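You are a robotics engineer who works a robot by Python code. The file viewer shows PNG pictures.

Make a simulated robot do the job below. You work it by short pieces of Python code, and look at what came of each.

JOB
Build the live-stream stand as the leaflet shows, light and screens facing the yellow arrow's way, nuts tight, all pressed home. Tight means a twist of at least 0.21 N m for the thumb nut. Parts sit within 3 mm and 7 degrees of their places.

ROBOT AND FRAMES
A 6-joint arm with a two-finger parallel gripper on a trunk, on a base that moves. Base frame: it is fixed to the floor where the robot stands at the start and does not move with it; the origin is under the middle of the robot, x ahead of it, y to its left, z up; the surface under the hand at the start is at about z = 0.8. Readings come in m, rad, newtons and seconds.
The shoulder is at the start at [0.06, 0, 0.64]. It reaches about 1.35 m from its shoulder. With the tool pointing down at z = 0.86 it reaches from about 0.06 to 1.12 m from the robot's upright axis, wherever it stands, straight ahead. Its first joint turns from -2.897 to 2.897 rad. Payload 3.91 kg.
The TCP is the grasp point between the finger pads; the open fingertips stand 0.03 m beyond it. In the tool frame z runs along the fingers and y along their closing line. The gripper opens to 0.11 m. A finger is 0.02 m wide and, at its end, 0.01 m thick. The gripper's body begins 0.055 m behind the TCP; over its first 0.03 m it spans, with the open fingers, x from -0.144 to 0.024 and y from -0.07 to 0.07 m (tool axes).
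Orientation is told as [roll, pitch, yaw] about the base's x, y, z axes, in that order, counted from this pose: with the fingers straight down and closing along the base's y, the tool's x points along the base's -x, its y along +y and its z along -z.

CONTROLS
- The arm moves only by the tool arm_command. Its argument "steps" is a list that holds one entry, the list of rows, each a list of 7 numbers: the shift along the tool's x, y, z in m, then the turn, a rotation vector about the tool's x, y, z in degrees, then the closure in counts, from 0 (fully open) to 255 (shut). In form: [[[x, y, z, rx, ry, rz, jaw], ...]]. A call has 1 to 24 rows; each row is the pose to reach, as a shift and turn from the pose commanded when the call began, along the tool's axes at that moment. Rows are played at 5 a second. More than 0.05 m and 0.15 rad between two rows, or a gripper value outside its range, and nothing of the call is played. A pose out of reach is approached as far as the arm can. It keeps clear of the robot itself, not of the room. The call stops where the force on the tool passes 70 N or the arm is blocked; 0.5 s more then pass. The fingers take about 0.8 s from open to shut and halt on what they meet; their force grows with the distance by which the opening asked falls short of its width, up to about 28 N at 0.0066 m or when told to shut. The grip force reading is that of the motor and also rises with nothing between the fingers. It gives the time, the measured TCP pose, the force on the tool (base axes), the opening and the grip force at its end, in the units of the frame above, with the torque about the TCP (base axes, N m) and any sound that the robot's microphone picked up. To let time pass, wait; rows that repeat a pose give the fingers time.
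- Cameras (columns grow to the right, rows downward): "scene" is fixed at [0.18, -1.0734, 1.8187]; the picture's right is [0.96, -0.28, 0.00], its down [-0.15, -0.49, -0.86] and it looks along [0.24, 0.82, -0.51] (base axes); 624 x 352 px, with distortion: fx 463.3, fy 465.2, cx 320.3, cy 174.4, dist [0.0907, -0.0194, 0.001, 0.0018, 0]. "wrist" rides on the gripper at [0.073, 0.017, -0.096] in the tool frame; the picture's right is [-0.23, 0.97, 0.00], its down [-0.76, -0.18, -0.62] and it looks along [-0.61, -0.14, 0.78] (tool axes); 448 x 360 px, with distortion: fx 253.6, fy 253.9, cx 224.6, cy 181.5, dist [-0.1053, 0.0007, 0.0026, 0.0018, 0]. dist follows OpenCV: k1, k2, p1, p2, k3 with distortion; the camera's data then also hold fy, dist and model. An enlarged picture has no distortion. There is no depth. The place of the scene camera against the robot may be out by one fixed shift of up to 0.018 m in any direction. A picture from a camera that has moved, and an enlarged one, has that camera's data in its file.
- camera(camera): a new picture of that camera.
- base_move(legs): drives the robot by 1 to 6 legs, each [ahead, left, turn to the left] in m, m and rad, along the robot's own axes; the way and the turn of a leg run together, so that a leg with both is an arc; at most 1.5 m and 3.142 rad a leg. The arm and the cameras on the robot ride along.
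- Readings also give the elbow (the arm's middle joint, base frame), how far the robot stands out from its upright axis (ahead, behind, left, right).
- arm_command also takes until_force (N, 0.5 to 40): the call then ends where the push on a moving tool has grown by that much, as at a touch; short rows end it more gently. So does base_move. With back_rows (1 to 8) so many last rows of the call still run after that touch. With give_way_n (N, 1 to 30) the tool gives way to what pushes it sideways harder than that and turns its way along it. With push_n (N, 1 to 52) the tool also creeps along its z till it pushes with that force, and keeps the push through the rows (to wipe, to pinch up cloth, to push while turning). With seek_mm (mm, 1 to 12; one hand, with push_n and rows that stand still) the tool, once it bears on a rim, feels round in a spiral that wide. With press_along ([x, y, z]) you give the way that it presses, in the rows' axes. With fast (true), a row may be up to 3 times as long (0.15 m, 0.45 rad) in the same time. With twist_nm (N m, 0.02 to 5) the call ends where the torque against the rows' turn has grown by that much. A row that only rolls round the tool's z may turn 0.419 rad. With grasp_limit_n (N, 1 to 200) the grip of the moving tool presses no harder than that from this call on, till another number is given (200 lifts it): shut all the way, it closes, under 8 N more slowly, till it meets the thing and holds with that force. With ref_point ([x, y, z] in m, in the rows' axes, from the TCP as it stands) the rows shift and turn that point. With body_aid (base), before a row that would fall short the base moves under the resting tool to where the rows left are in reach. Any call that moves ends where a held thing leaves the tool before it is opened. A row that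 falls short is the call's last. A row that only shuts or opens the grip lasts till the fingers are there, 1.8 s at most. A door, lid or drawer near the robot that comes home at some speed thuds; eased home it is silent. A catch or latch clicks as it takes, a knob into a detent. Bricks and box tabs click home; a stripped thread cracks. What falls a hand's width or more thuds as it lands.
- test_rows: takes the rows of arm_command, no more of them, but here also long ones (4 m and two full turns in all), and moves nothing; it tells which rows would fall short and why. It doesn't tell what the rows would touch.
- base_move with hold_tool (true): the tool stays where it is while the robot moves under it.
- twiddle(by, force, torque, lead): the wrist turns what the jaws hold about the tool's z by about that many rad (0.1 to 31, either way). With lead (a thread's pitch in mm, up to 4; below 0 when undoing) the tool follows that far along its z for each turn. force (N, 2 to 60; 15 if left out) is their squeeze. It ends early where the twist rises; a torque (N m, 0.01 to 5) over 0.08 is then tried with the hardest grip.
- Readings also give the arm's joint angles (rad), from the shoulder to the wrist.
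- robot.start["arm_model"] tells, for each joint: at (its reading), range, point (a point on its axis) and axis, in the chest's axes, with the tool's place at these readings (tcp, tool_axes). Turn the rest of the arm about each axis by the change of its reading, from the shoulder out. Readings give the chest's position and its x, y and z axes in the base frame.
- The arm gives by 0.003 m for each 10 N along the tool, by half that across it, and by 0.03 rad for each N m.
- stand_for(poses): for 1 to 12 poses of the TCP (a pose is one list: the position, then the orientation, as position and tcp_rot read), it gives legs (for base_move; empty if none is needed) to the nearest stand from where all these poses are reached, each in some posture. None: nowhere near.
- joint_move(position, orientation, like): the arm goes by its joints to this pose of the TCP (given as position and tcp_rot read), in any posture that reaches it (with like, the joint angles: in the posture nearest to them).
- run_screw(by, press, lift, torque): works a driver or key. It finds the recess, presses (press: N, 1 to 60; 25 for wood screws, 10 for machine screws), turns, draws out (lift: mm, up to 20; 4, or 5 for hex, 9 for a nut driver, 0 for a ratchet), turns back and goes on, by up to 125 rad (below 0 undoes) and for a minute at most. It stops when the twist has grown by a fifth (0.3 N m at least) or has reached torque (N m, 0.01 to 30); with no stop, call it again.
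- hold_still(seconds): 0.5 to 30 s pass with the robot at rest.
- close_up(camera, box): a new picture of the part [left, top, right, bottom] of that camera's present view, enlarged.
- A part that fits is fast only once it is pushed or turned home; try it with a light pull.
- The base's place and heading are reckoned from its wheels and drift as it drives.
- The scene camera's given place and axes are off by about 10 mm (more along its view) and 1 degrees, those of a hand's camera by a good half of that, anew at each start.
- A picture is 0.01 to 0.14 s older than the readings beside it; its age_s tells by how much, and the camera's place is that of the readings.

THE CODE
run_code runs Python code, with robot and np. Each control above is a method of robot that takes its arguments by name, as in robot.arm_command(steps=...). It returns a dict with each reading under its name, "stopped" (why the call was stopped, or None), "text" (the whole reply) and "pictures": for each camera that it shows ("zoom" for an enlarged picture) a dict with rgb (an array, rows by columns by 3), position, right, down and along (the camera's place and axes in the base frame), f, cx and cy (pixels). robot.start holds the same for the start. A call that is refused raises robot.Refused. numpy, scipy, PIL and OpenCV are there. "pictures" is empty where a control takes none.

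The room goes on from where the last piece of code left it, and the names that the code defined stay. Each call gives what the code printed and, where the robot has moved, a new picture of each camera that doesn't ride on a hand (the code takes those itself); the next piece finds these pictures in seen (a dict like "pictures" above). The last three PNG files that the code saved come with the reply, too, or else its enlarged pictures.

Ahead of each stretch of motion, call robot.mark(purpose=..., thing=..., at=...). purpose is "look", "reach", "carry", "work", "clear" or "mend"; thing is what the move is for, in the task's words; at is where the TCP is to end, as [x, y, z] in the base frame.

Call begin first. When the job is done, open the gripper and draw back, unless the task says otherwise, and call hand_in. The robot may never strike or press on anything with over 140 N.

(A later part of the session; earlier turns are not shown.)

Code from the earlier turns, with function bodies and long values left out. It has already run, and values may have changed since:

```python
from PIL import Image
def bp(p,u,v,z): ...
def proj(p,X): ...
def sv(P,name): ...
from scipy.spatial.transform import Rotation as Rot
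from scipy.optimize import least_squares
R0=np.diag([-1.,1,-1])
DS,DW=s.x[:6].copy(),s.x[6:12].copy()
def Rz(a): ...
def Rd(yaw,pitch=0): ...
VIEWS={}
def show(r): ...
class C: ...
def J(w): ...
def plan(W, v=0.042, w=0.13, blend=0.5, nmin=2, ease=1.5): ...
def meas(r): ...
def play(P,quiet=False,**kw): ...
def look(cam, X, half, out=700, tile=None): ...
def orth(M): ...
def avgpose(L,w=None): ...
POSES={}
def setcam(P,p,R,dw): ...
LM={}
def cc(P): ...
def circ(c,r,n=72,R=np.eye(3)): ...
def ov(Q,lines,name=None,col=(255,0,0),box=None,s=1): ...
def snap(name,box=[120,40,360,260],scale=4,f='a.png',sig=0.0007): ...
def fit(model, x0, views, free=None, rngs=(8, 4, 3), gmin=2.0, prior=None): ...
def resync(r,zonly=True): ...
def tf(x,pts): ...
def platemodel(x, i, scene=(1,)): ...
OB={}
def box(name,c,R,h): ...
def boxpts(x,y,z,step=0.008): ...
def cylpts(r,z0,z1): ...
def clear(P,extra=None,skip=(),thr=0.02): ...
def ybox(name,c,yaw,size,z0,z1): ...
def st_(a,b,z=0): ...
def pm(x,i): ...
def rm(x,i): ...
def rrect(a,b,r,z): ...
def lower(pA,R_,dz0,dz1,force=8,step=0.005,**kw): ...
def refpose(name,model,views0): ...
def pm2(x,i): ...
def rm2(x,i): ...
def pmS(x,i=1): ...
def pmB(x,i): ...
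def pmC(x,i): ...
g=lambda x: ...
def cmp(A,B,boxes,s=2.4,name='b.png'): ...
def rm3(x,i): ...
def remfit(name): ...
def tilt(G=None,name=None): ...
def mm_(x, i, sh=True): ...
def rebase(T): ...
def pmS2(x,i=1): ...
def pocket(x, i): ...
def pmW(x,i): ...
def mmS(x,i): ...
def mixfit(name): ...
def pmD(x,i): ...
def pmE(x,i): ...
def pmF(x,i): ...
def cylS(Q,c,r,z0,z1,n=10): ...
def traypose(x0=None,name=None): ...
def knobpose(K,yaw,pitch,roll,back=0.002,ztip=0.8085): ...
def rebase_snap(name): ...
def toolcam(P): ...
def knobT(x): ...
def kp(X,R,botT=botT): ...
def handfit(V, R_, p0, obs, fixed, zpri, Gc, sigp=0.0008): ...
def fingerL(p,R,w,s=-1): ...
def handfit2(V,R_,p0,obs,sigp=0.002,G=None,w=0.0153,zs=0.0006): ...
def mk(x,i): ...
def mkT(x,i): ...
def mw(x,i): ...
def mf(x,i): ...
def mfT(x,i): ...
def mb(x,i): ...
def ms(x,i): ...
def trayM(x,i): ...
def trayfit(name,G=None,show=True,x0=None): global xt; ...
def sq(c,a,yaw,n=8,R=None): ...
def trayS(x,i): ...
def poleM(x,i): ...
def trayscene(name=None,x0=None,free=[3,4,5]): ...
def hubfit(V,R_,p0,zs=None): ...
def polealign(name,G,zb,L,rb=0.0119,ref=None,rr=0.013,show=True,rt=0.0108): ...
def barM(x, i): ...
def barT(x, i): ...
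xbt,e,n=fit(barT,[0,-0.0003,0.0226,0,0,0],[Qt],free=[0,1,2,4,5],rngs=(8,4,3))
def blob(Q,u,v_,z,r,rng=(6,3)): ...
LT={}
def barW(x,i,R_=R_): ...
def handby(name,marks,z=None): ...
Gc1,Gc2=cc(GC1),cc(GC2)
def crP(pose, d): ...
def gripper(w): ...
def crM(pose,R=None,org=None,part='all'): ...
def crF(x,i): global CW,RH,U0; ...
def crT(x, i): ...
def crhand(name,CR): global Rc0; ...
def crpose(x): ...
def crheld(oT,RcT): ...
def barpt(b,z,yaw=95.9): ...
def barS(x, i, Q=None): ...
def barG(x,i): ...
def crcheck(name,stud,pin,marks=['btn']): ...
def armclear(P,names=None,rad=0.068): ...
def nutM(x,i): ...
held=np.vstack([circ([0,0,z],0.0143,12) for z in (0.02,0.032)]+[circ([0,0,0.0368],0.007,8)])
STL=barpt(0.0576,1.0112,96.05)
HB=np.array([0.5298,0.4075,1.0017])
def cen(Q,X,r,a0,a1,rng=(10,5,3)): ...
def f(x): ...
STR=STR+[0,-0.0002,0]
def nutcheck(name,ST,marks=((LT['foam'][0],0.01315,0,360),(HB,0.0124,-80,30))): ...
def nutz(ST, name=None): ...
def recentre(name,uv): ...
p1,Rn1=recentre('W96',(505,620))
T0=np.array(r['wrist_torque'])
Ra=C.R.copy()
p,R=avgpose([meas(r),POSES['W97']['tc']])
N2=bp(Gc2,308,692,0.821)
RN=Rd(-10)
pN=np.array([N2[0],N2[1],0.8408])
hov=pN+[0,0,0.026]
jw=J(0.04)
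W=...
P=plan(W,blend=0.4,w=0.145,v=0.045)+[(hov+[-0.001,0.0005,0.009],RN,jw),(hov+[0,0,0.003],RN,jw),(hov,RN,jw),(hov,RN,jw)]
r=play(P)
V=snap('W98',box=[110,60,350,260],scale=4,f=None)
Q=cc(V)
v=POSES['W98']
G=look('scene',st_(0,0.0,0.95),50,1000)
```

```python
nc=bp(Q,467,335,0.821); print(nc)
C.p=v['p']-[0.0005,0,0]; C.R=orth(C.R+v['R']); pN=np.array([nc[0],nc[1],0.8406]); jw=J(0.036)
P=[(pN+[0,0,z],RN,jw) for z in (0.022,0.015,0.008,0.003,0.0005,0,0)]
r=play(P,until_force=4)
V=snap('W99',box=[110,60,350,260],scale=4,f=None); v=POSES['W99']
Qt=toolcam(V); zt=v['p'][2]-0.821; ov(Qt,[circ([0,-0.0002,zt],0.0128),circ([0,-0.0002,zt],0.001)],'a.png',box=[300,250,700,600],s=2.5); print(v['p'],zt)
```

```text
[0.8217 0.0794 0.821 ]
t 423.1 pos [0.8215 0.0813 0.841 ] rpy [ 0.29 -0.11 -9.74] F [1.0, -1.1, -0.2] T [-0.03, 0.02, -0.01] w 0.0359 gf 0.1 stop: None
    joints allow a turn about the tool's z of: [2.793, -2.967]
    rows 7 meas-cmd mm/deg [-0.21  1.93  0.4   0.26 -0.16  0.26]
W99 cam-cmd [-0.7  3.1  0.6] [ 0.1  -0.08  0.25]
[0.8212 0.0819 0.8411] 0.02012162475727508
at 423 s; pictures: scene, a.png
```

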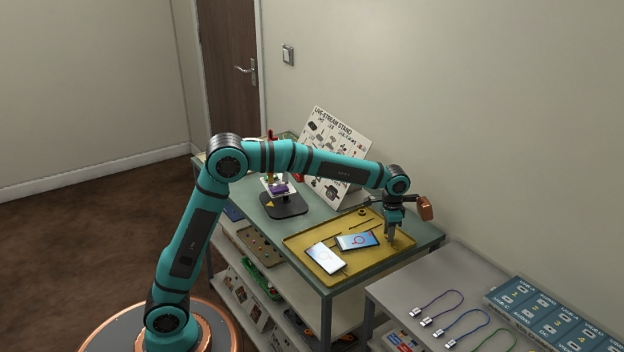

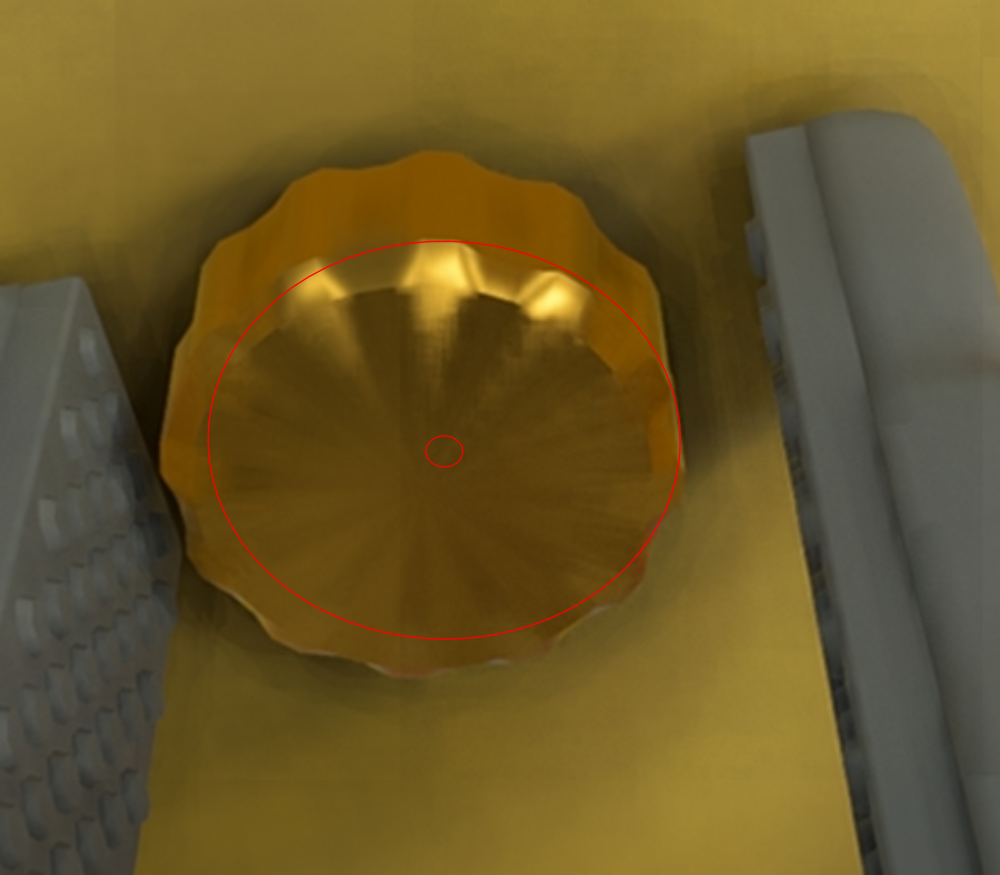

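```python
nT=bp(Qt,300+424/2.5,250+485/2.5,zt); print(nT)
p1=C.p+C.R@[nT[0],(nT[1]+0.0002)*0.8,0.0003]
r=play([(p1,C.R,jw),(p1,C.R,jw),(p1,C.R,255)])
V=snap('W100',box=[110,60,350,260],scale=4,f=None); v=POSES['W100']; print(v['p'])
Qt=toolcam(V); zt=v['p'][2]-0.821; ov(Qt,[circ([0,-0.0002,zt],0.0128),circ([0,-0.0002,zt],0.001)],'a.png',box=[300,250,700,600],s=2.5); print(zt)
```

```text
[-0.002  -0.0017  0.0201]
t 424.3 pos [0.8226 0.0795 0.8407] rpy [-0.34  0.06 -9.8 ] F [0.0, 0.2, 0.7] T [-0.02, -0.05, 0.02] w 0.0271 gf 28.0 stop: None
    mean force: [-0.32, 0.1, 0.38] | joints allow a turn about the tool's z of: [2.793, -2.967]
    rows 3 meas-cmd mm/deg [-0.83  1.68  0.4  -0.33  0.12  0.2 ]
W100 cam-cmd [1.1 1.5 0.2] [-0.37  0.07  0.09]
[0.8236 0.0794 0.8406]
0.019604149948287963
at 424 s; pictures: scene, a.png
```

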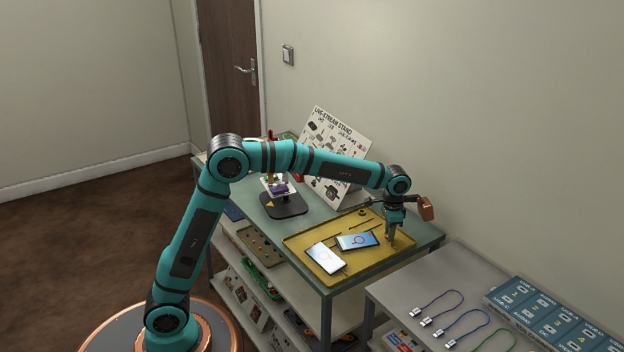

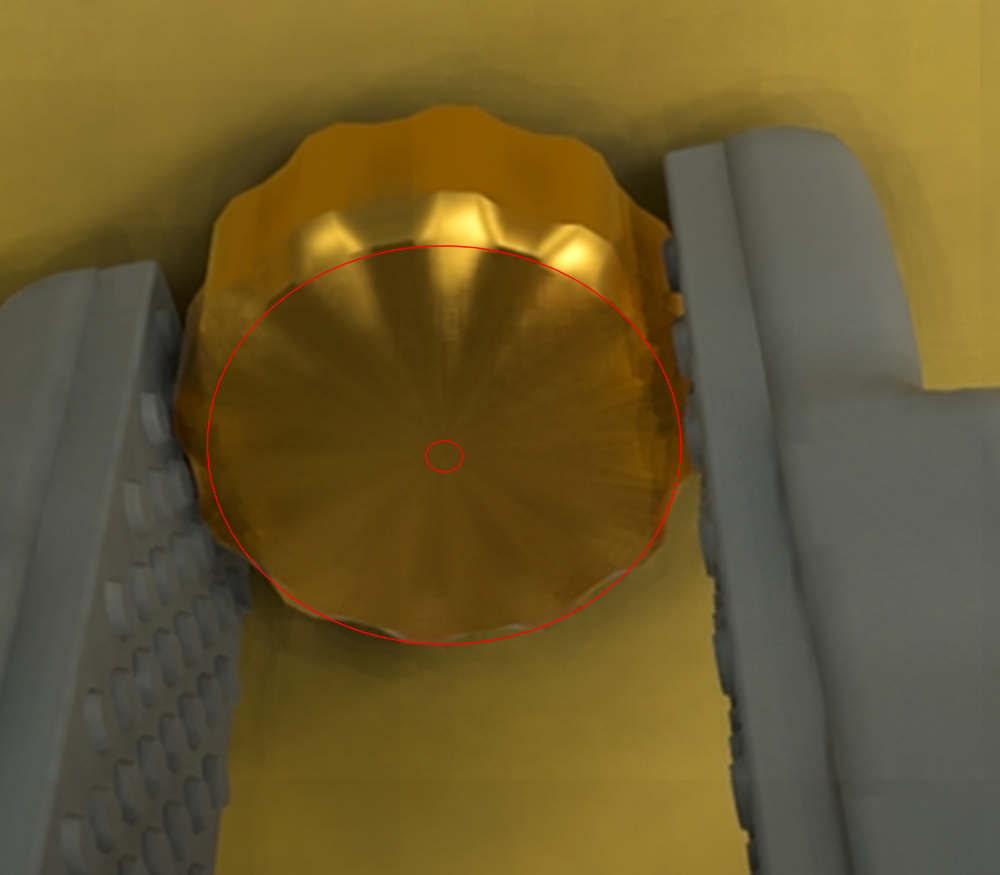

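```python
nT=bp(Qt,300+441/2.5,250+441/2.5,zt); print(nT)
nTop=np.array([nT[0],-0.0002,0.0197]); nB=nTop+[0,0,0.0181]
Rn=Rd(96); hov=kp(STL+[0,0,0.008],Rn,nB)
p0=C.p.copy(); P=[(p0+[0,0,0.004],C.R,255),(p0+[0,0,0.013],C.R,255)]
C.p=p0+[0,0,0.013]
W=[(p0+[-0.01,0.003,0.05],None,255),([0.66,0.25,1.08],Rd(35),255),([0.56,0.45,1.095],Rn,255),(hov+[0.006,-0.002,0.018],Rn,255)]
P+=plan(W,blend=0.5,v=0.045,w=0.145); C.p=p0
P+=[(hov+[0.002,0,0.008],Rn,255),(hov+[0.0005,0,0.002],Rn,255),(hov,Rn,255),(hov,Rn,255)]
clear(P,extra={'w':0.028,'held':held},thr=0.035); armclear(P)
```

```text
[ 0.0009 -0.0001  0.0196]
rows 24 clear: {'fingers-table': (10, 0), 'fingers-bar': (31, 22), 'fingers-studs': (19, 22), 'fingers-crL': (26, 22), 'held-table': (4, 0), 'held-grey': (33, 22), 'held-bar': (24, 22), 'held-studs': (9, 22), 'held-crL': (22, 22)}
   end q [-0.59 -0.04  1.65 -0.    1.54 -1.08] max step 0.09 err 0.0000 margin 0.40
arm: {}
at 424 s; pictures: none, as the robot has not moved
```

```python
robot.mark(purpose='carry',thing='thumb nut',at=kp(STL,Rn,nB).tolist())
r=play(P)
V=snap('W101',box=[90,0,370,250],scale=3.4,f='a.png'); G=look('scene',STL+[0,-0.02,0.005],16,1000); sv(G,'b.png')
```

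```text
t 430.2 pos [0.5223 0.4671 1.0572] rpy [ 0.17  0.11 96.09] F [-0.3, -0.3, -0.3] T [0.05, 0.02, -0.02] w 0.0271 gf 28.2 stop: None
    joints allow a turn about the tool's z of: [4.014, -1.92]
    rows 24 meas-cmd mm/deg [-1.03  1.43  0.2  -0.13  0.16  0.08]
W101 cam-cmd [-0.3  2.9  0.9] [-0.08  0.13  0.1 ]
at 430 s; pictures: scene, a.png, b.png
```

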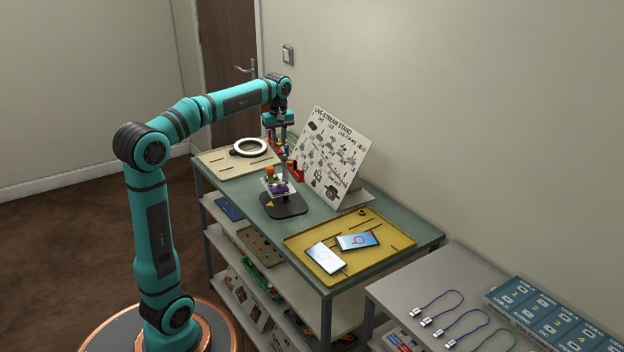

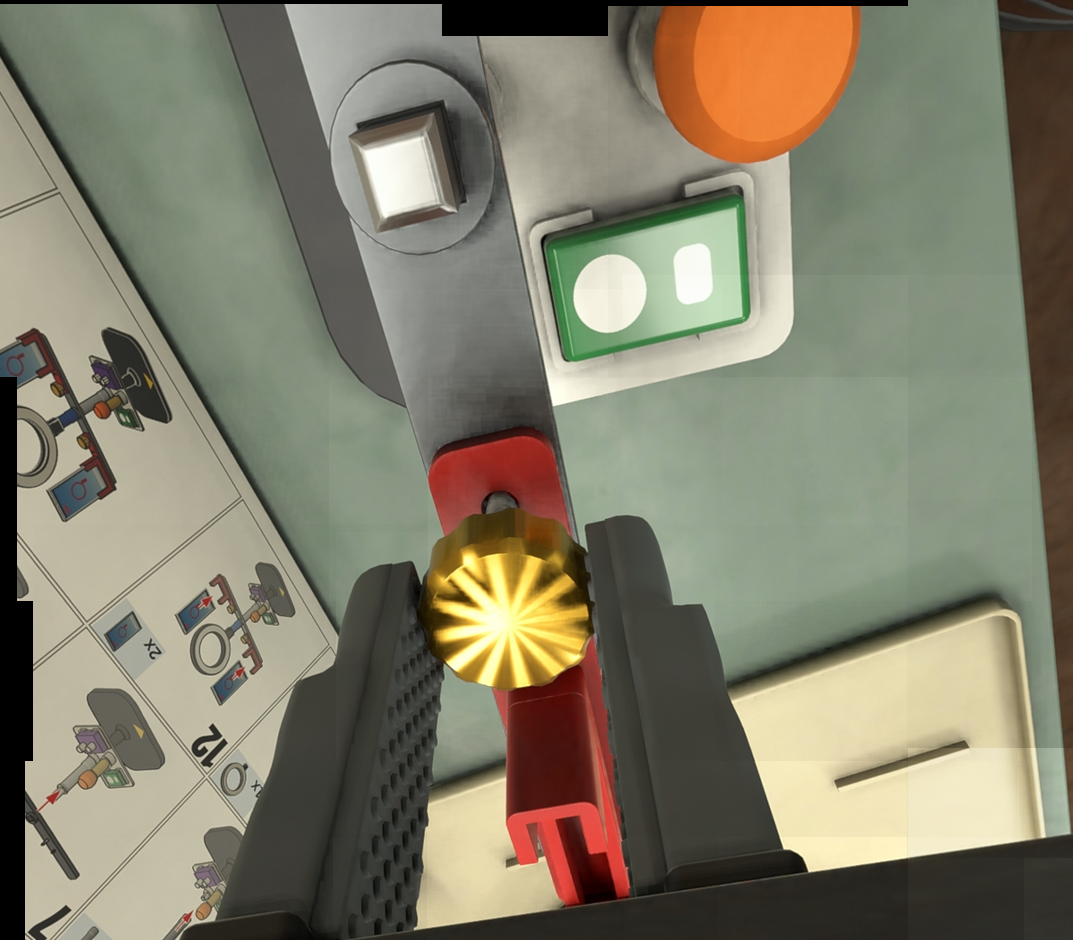

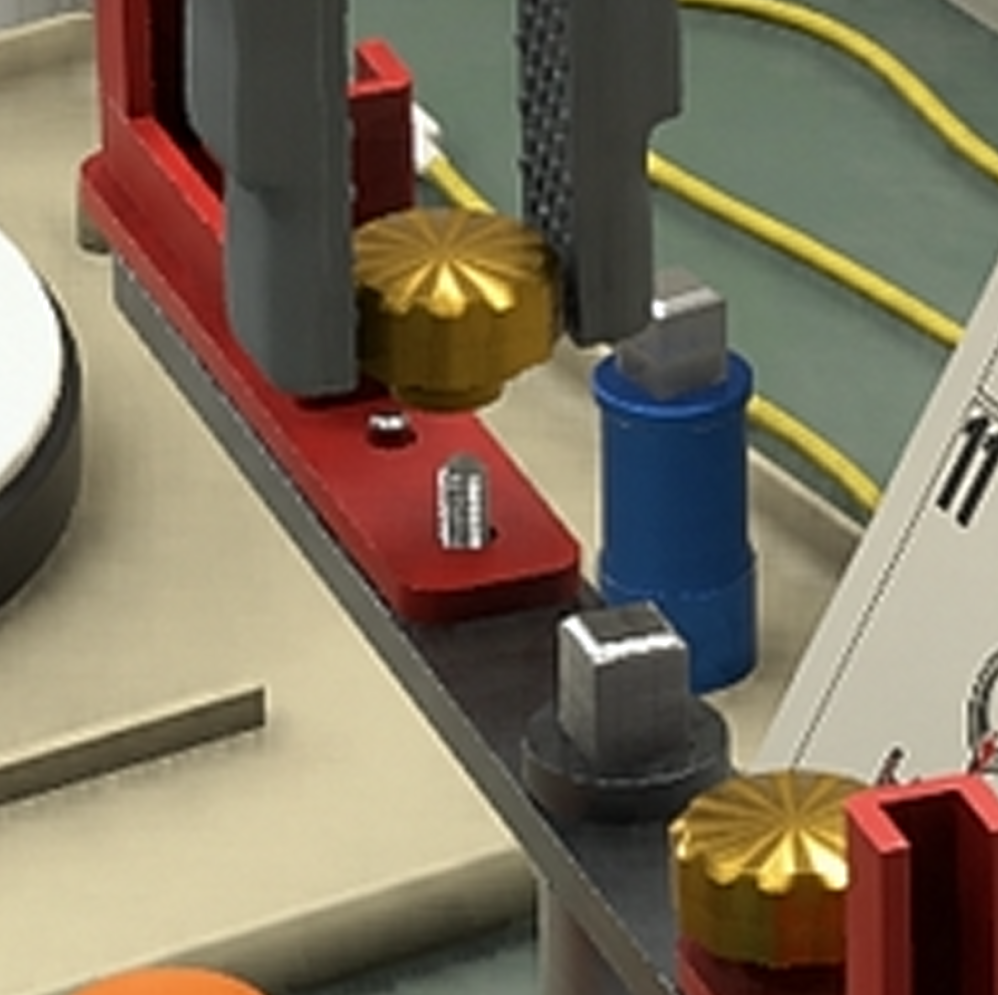

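```python
G101=cc(G); V=VIEWS['W101']; v=POSES['W101']; R_=v['R']; Q0=setcam(V,v['p'],R_,DW)
ML_=((LT['btn'][0],0.00968,0,360),(HB,0.0124,0,360))
U=[(m[0],cen(Q0,*m)) for m in ML_]; print([u[1] for u in U])
def f(x):
    Q=setcam(V,x,R_,DW); return np.r_[(x-v['p'])/0.001,np.concatenate([(proj(Q,X)[0]-u[0])/1.5 for X,u in U]),(proj(G101,x+R_@nTop)[0]-[445,258])/2]
s=least_squares(f,v['p'],x_scale=0.001); ph=s.x; print(np.round(s.fun,1),ph,C.p)
print('stud top in scene',proj(G101,STL),'seen (463,461); nut-stud',(ph+R_@nB-STL)*1000)
STL2=STL+[(463-proj(G101,STL)[0][0])/8300,0,0]; print(STL2)
C.p=ph+[0.0002,-0.0007,0]; C.R=orth(C.R+R_)
tg=kp(STL2+[0,0,0.0015],Rn,nB); P=plan([(tg,Rn,255)],v=0.006,blend=0,ease=1); r=play(P+[P[-1]])
ph=nutcheck('W102',STL2,marks=ML_)
```

```text
[(array([609.3297, 294.1771]), array([ 0.0004, -0.0004]), 0.2082067194831792), (array([412.7196, 164.0882]), array([ 0.0002, -0.0002]), 0.5939977641945944)]
[-0.2  0.2  0.2  0.6  0.4  0.1 -0.1 -0.5 -0. ] [0.5225 0.468  1.0577] [0.5233 0.4657 1.057 ]
stud top in scene [[461.9199 460.812 ]] seen (463,461); nut-stud [-0.9418  2.2894  8.6984]
[0.5238 0.4648 1.0112]
t 431.2 pos [0.5225 0.4661 1.0494] rpy [ 0.17  0.11 96.09] F [-0.3, -0.3, -0.9] T [-0.02, 0.01, 0.01] w 0.0271 gf 27.8 stop: None
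    joints allow a turn about the tool's z of: [4.014, -1.92]
    rows 4 meas-cmd mm/deg [-0.96  0.43 -1.1  -0.13  0.16  0.08]
W102 cam-cmd [0.6 0.6 0. ] [-0.13  0.04  0.11]
[-0.3 -0.   0.3  0.7  0.6 -0.3 -0.3] [0.5227 0.4661 1.0504] ph-cmd [-0.75  0.43 -0.09] nut-stud [-0.81  0.34  1.42]
at 431 s; pictures: scene, b.png, a.png
```

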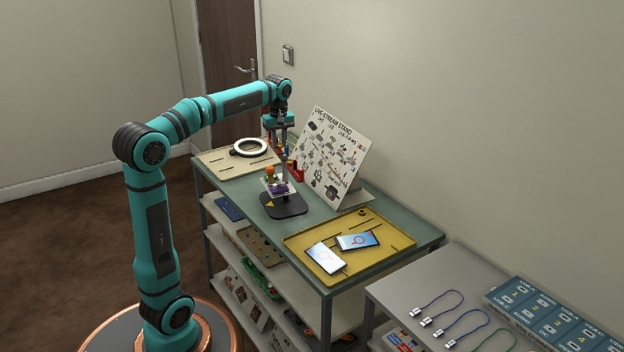

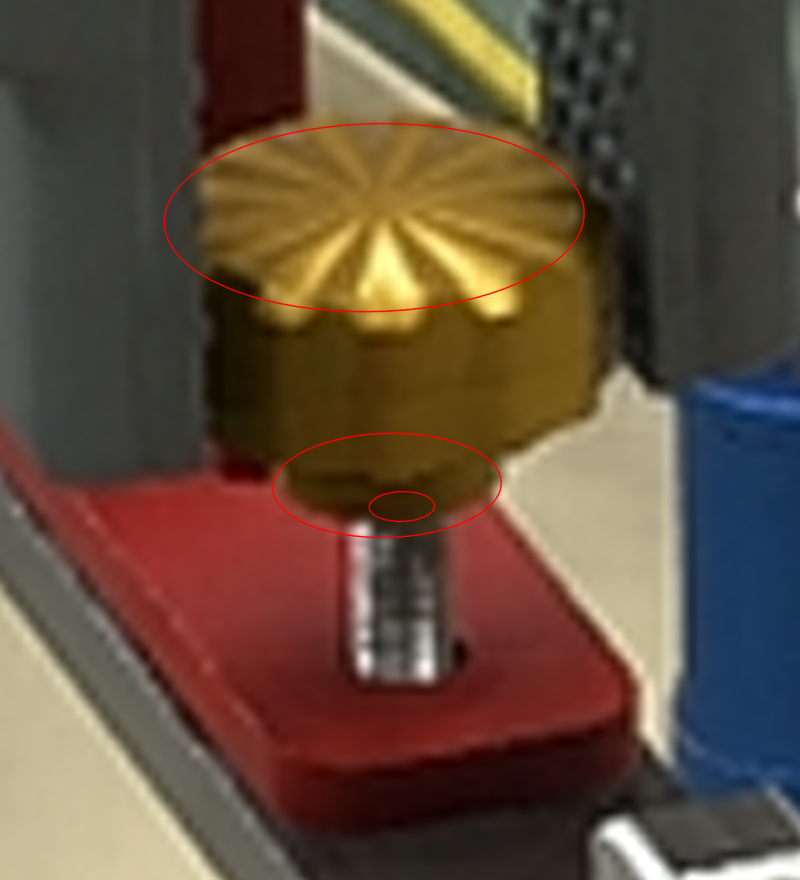

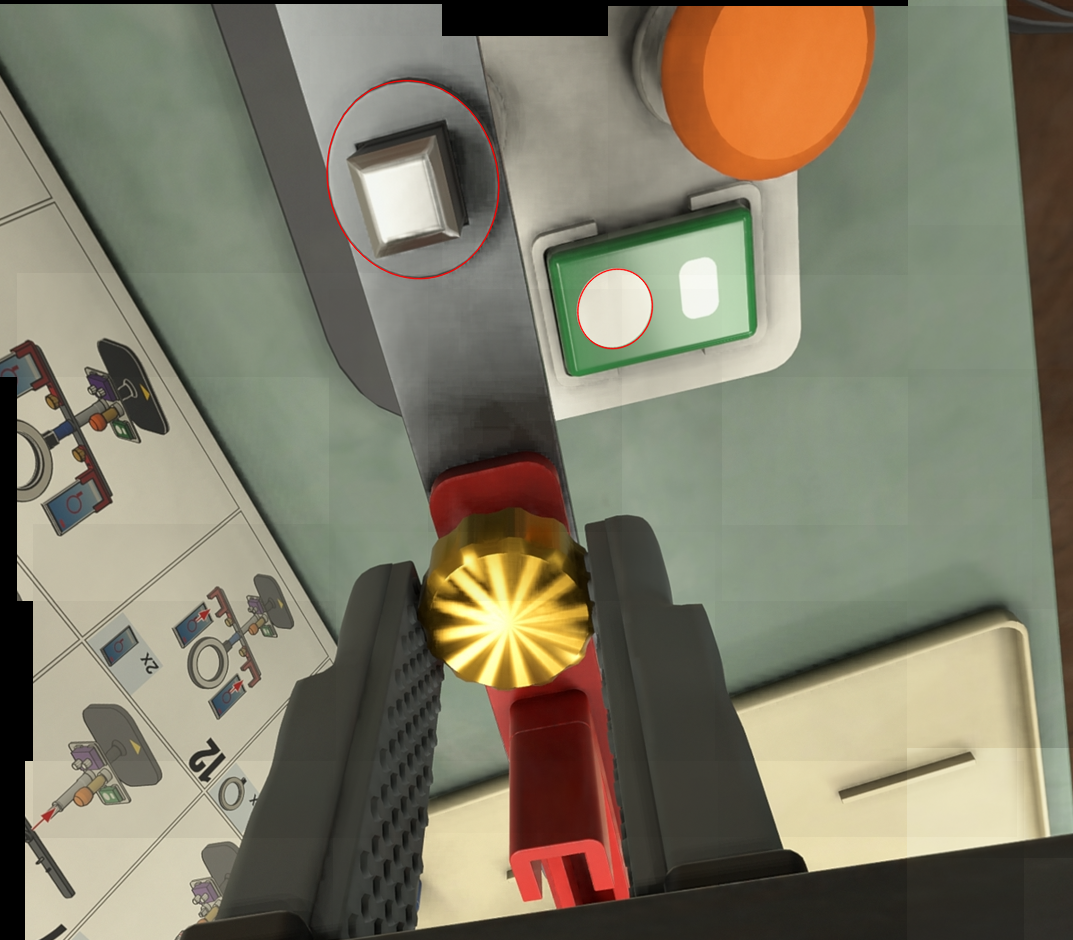

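```python
p0=C.p+[0.0004,-0.0003,0]
r=play([(p0-[0,0,d],Rn,255) for d in [0.0005,0.0015,0.0025,0.004,0.0055,0.0065,0.0072,0.0078,0.0084,0.009,0.0096,0.0102,0.0108]],until_force=1.6)
if r['stopped']: print(resync(r,True),'dz',p0[2]-C.p[2])
ph=nutcheck('W103',STL2,marks=ML_)
```

```text
t 432.8 pos [0.5228 0.4652 1.0473] rpy [ 0.23  0.11 96.09] F [0.6, -0.3, -0.5] T [-0.05, 0.0, -0.01] w 0.0271 gf 28.2 stop: stopped in row 6: the force on the tool changed by as much as was asked; the commanded pose now lies on the row's line, as far along as the tool got
    joints allow a turn about the tool's z of: [4.014, -1.92] | stopped in row 6: the force on the tool changed by as much as was asked; the commanded pose now lies on the row's line, as far along as the tool got
    rows 13 meas-cmd mm/deg [-1.06 -0.17  7.6  -0.14  0.22  0.08]
[0.5236 0.4652 1.048 ] dz 0.002382286916270848
W103 cam-cmd [ 0.6 -0.2  0.5] [-0.11  0.16  0.19]
[ 0.2  0.2  0.1  0.1  0.3 -0.1 -0.1] [0.524  0.4656 1.0481] ph-cmd [ 0.09  0.19 -0.01] nut-stud [ 0.37 -0.2  -0.89]
at 433 s; pictures: scene, b.png, a.png
```

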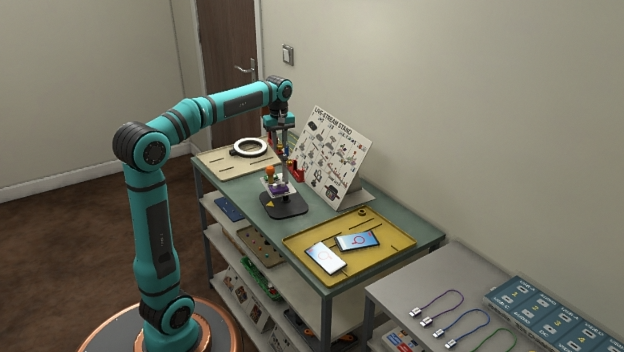

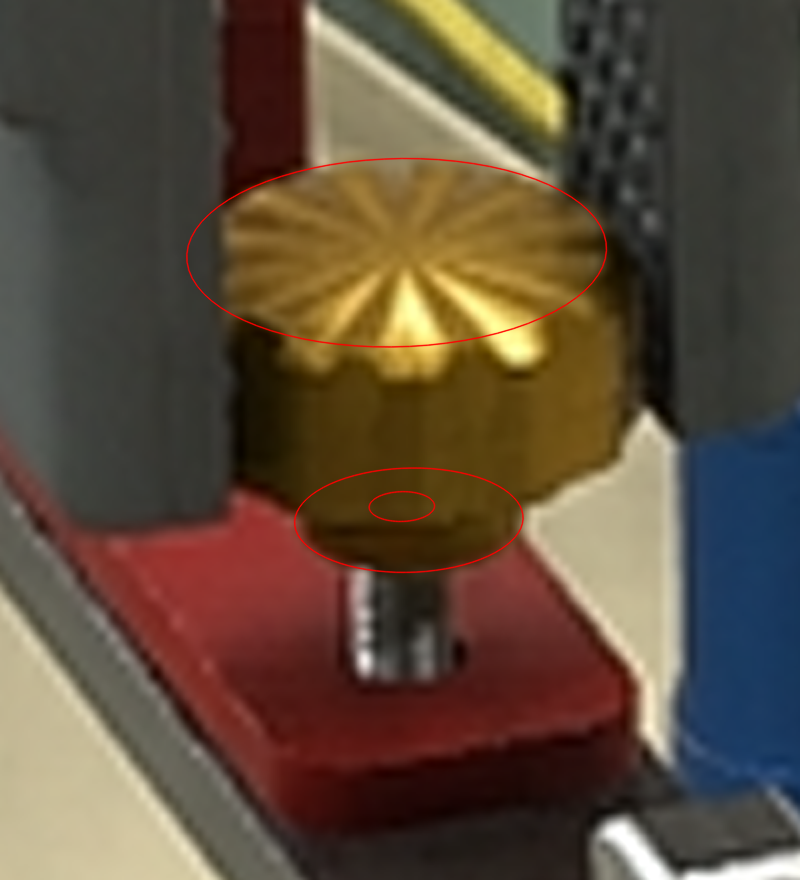

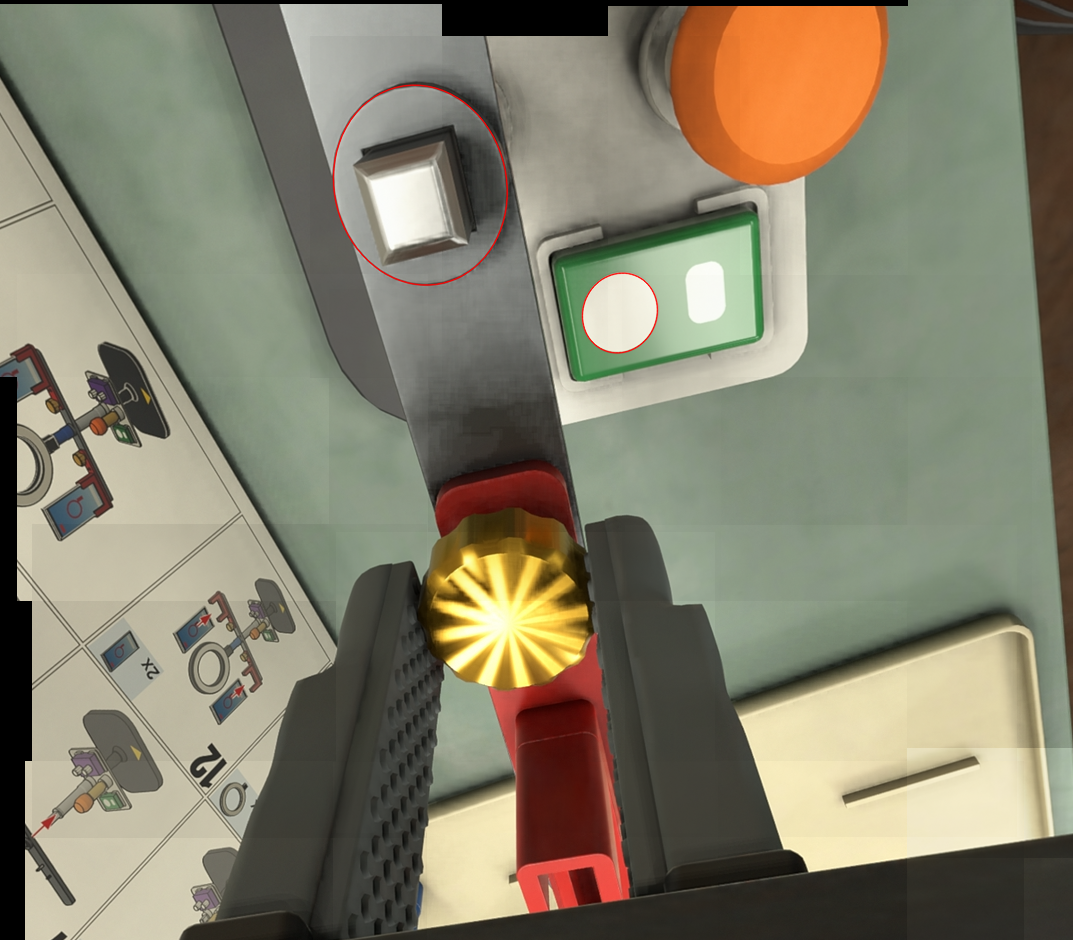

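```python
p0=C.p+[-0.0007,0.0001,0.0002]
r=play([(p0,Rn,255)]+[(p0-[0,0,d],Rn,255) for d in [0.0005,0.0012,0.002,0.003,0.004,0.0046,0.0052,0.0058,0.0064,0.007,0.0076]],until_force=2.0)
if r['stopped']: print(resync(r,True),'dz',p0[2]-C.p[2])
ph=nutcheck('W104',STL2,marks=ML_)
```

```text
t 434.2 pos [0.5215 0.4663 1.0479] rpy [ 0.23  0.11 96.09] F [-0.4, -0.3, 0.6] T [-0.01, -0.01, 0.04] w 0.0271 gf 27.8 stop: stopped in row 5: the force on the tool changed by as much as was asked; the commanded pose now lies on the row's line, as far along as the tool got
    joints allow a turn about the tool's z of: [4.014, -1.92] | stopped in row 5: the force on the tool changed by as much as was asked; the commanded pose now lies on the row's line, as far along as the tool got
    rows 12 meas-cmd mm/deg [-1.66  0.83  7.18 -0.14  0.22  0.08]
[0.5225 0.4666 1.048 ] dz 0.0004770121321389098
W104 cam-cmd [0.4 1.4 0.3] [-0.04  0.04  0.02]
[ 0.3 -0.3  0.1  0.4  0.1 -0.3 -0. ] [0.5232 0.466  1.048 ] ph-cmd [-0.01  0.56  0.17] nut-stud [-0.39  0.3  -0.98]
at 434 s; pictures: scene, b.png, a.png
```

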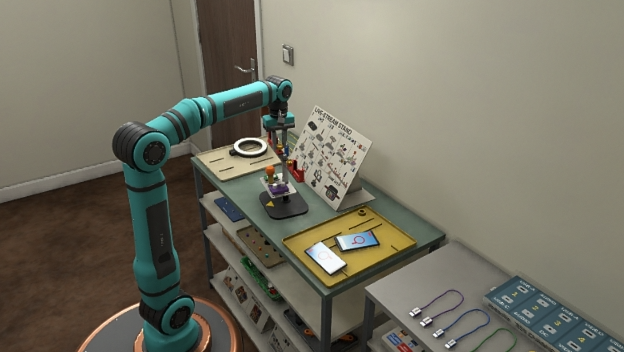

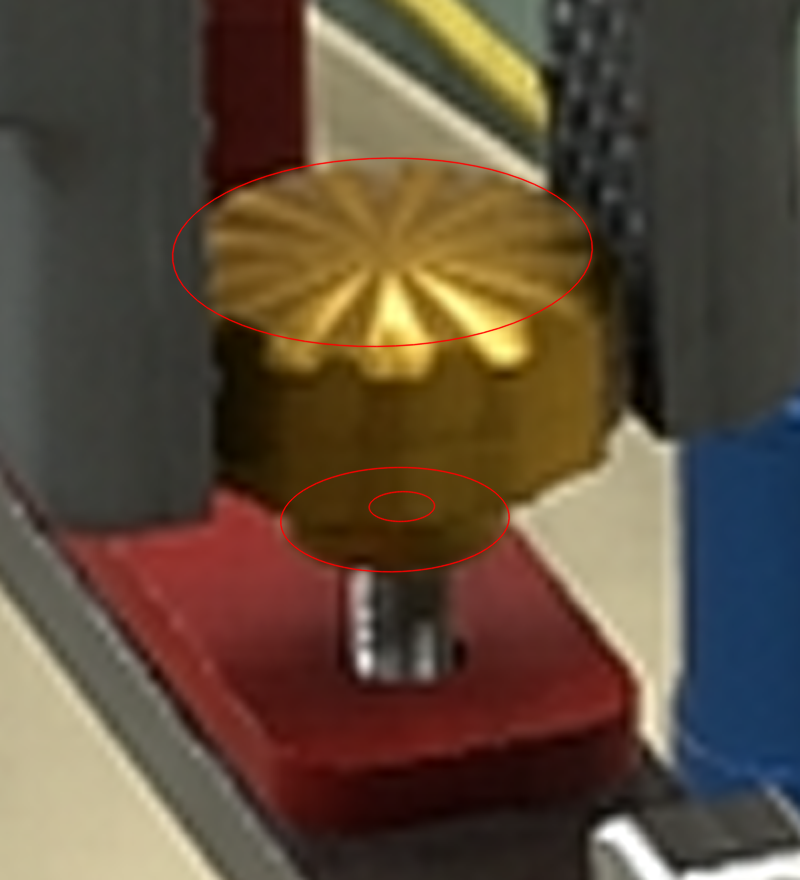

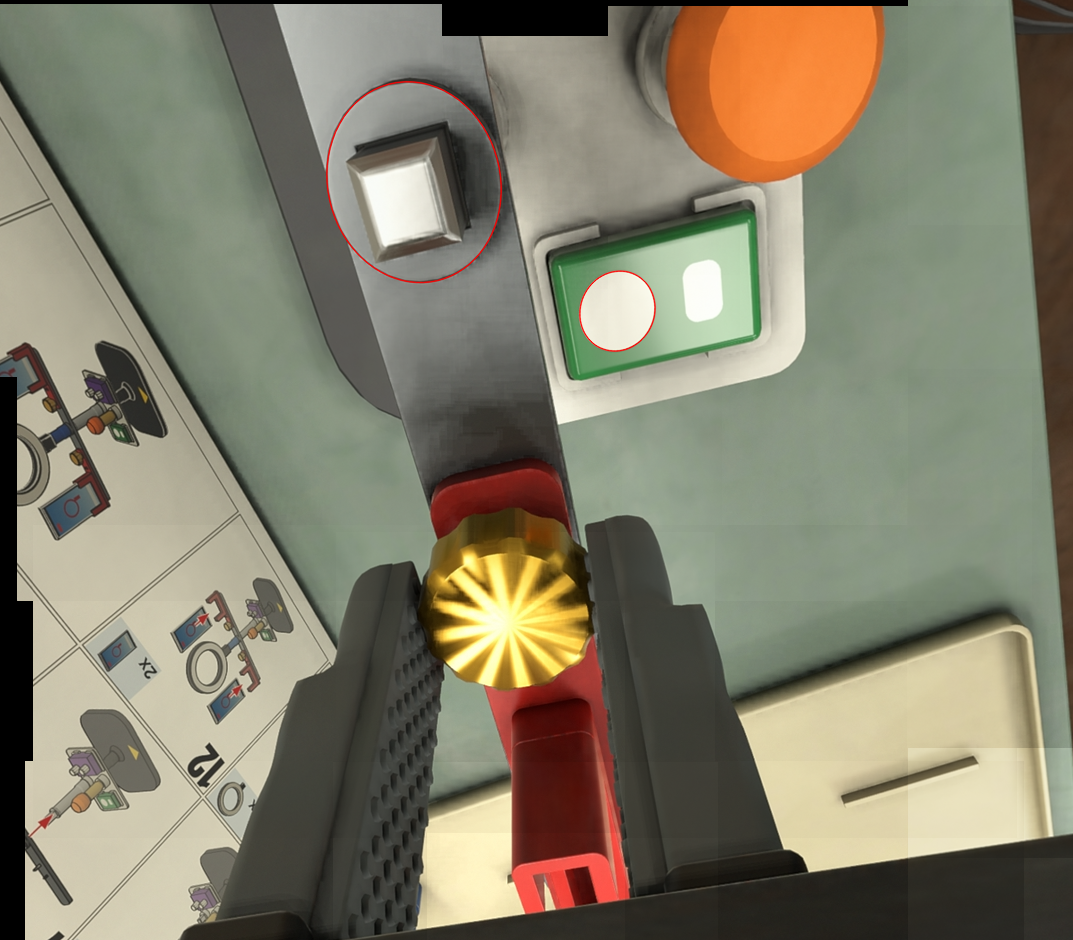

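```python
def posefrom(name,marks,z=None):
    V=VIEWS[name]; v=POSES[name]; p0=v['p'].copy()
    if z: p0[2]=z
    Q0=setcam(V,p0,v['R'],DW); U=[(m[0],cen(Q0,*m)[0]) for m in marks]
    s=least_squares(lambda x:np.r_[(x-p0)/[0.002,0.002,0.0006],np.concatenate([(proj(setcam(V,x,v['R'],DW),X)[0]-u)/1.5 for X,u in U])],p0,x_scale=0.001); return setcam(V,s.x,v['R'],DW),s.x
Q,p_=posefrom('W81',ML_[:1]); print('W81 stud top',bp(Q,437,301,1.0112),p_)
Q,p_=posefrom('W80',ML_[:1]); print('W80 stud top',bp(Q,330+312/2.6,150+375/2.6,1.0112))
Q76=toolcam(VIEWS['W76']); xb76,e,n=fit(barT,xbt,[Q76],free=[0,1,2,4,5],rngs=(4,3)); print('stud from hub (W73)',bp(toolcam(VIEWS['W73']),467,232,xbt[2]+0.0058-0.015)-xbt[:3])
Q,p_=posefrom('W101',ML_); a=ov(Q,[circ(STL2-[0,0,0.0102],0.003),circ(STL2-[0,0,0.0102],0.00365),circ(p_+POSES['W101']['R']@nTop,0.0005)],None,box=[440,470,570,660],s=4)
Q,p_=posefrom('W90',((LT['foam'][0],0.01315,0,360),(HB,0.0124,-80,30))); b=ov(Q,[circ(STR-[0,0,0.0102],0.003),circ(STR-[0,0,0.0102],0.00365),circ(p_+POSES['W90']['R']@[0.0001,-0.0002,0.0198],0.0005)],None,box=[440,470,570,660],s=4)
Image.fromarray(np.hstack([a,b])).save('a.png')
```

```text
W81 stud top [0.5232 0.4654 1.0112] [0.5175 0.5153 1.0412]
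W80 stud top [0.5234 0.4651 1.0112]
stud from hub (W73) [ 0.0584  0.0001 -0.0092]
at 434 s; pictures: a.png
```

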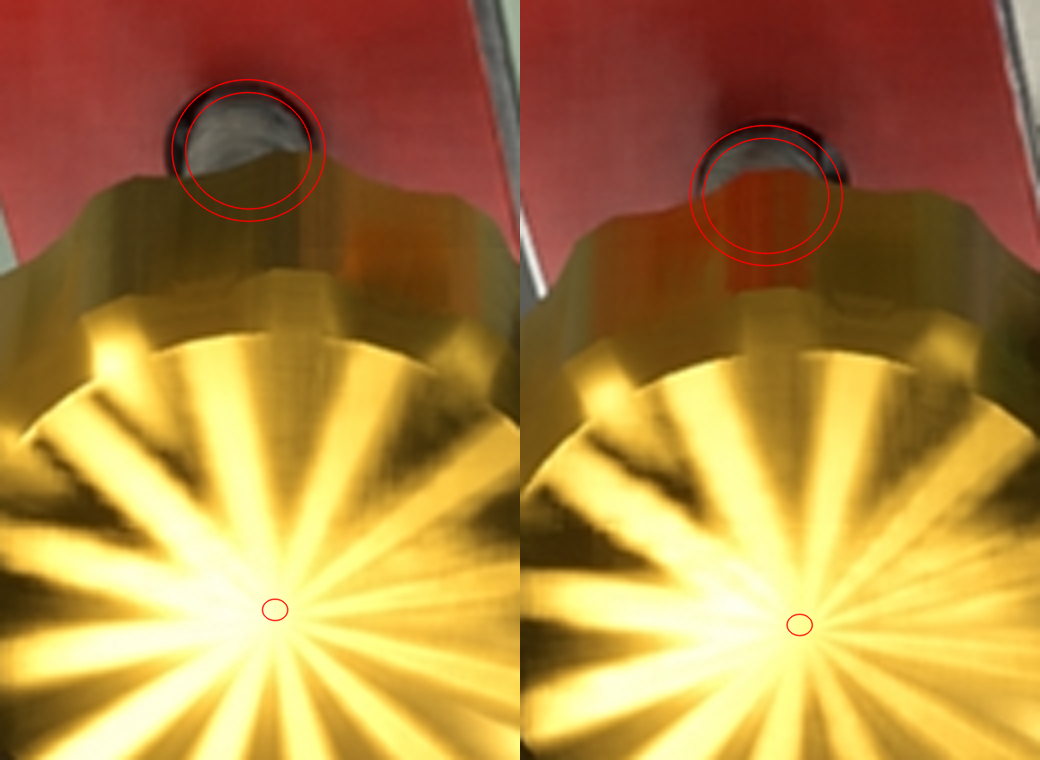

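```python
p0=C.p.copy(); d=np.array([0.00055,0.0003,0])
r=play([(p0+d*t,Rn,255) for t in (0,0.2,0.4,0.6,0.8,1,1,1,1,1,1,1)],push_n=1.6)
print(resync(r,True),'dz',p0[2]-C.p[2])
ph=nutcheck('W105',STL2,marks=ML_)
```

```text
t 436.9 pos [0.523  0.4661 1.0454] rpy [ 0.23  0.11 96.09] F [1.2, 1.6, -0.4] T [0.04, -0.03, -0.02] w 0.0271 gf 27.7 stop: None
    mean force: [0.33, 0.09, -0.22] | joints allow a turn about the tool's z of: [4.014, -1.92]
    rows 12 meas-cmd mm/deg [-0.71  0.33 -2.44 -0.14  0.22  0.08]
[0.523  0.466  1.0449] dz 0.002796886337032678
W105 cam-cmd [-0.8  0.2 -0.6] [-0.02  0.13  0.04]
[ 0.1  0.1  0.1  0.4 -0.  -0.2  0.1] [0.5231 0.4662 1.0451] ph-cmd [-0.6   0.42  0.02] nut-stud [-0.46  0.47 -3.94]
at 437 s; pictures: scene, b.png, a.png
```

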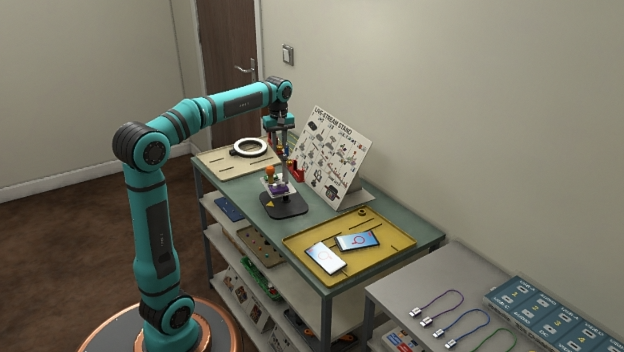

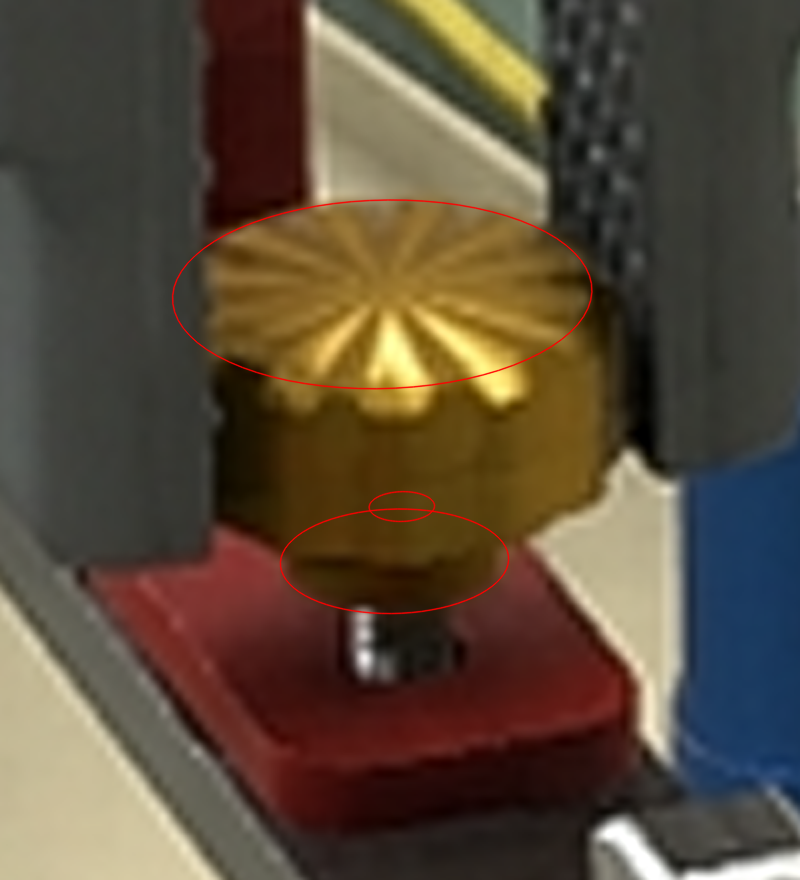

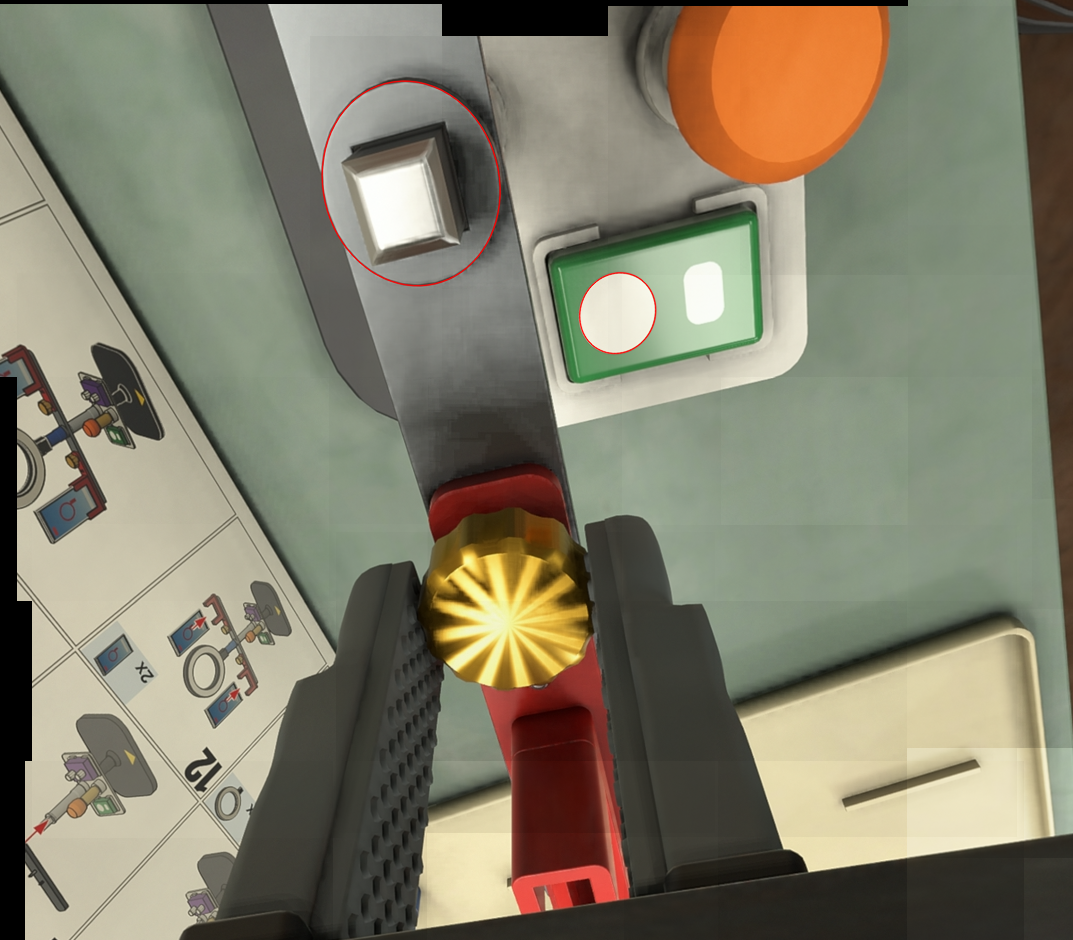

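```python
robot.mark(purpose='work',thing='thumb nut',at=(C.p-[0,0,0.006]).tolist())
p0=C.p.copy()
r=play([(p0-[0,0,d],Rn,255) for d in np.arange(0.0006,0.0043,0.0006)],until_force=1.8)
if r['stopped']: print(resync(r,True),'dz',p0[2]-C.p[2])
Ra=C.R.copy(); pa=C.p.copy(); e=np.array([0.0009,-0.0003,0]); ang=np.r_[0.2,np.arange(0.6,3.5,0.4),3.6]
try:
    r=robot.arm_command(steps=[[[0,0,0,0,0,float(np.degrees(a)),255] for a in ang]],ref_point=e.tolist(),push_n=1.5,twist_nm=0.15); C.last=r; show(r)
    C.R=Ra@Rz(ang[-1]); C.p=pa+Ra@e-C.R@e
    print(resync(r,True))
except robot.Refused as ex: print('refused',ex)
V=snap('W106',box=[90,0,370,250],scale=3.4,f='a.png'); G=nutz(STL2,'b.png')
```

```text
t 438.1 pos [0.5234 0.4662 1.045 ] rpy [ 0.23  0.11 96.09] F [-0.1, 0.2, -1.7] T [0.04, 0.0, 0.0] w 0.0271 gf 27.6 stop: stopped in row 3: the force on the tool changed by as much as was asked; the commanded pose now lies on the row's line, as far along as the tool got
    joints allow a turn about the tool's z of: [4.014, -1.92] | stopped in row 3: the force on the tool changed by as much as was asked; the commanded pose now lies on the row's line, as far along as the tool got
    rows 7 meas-cmd mm/deg [-0.31  0.43  4.16 -0.14  0.22  0.08]
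[0.5233 0.4661 1.0445] dz 8.504383324448028e-06
t 441.3 pos [0.5234 0.4639 1.0419] rpy [  -0.17   -0.11 -110.12] F [-0.4, 2.0, 1.6] T [0.09, 0.12, 0.05] w 0.0271 gf 28.1 stop: None
    joints allow a turn about the tool's z of: [0.349, -5.411]
[0.5229 0.4637 1.0422]
W106 cam-cmd [-1.6 -0.4  0.8] [-0.02  0.21  0.06]
at 441 s; pictures: scene, a.png, b.png
```

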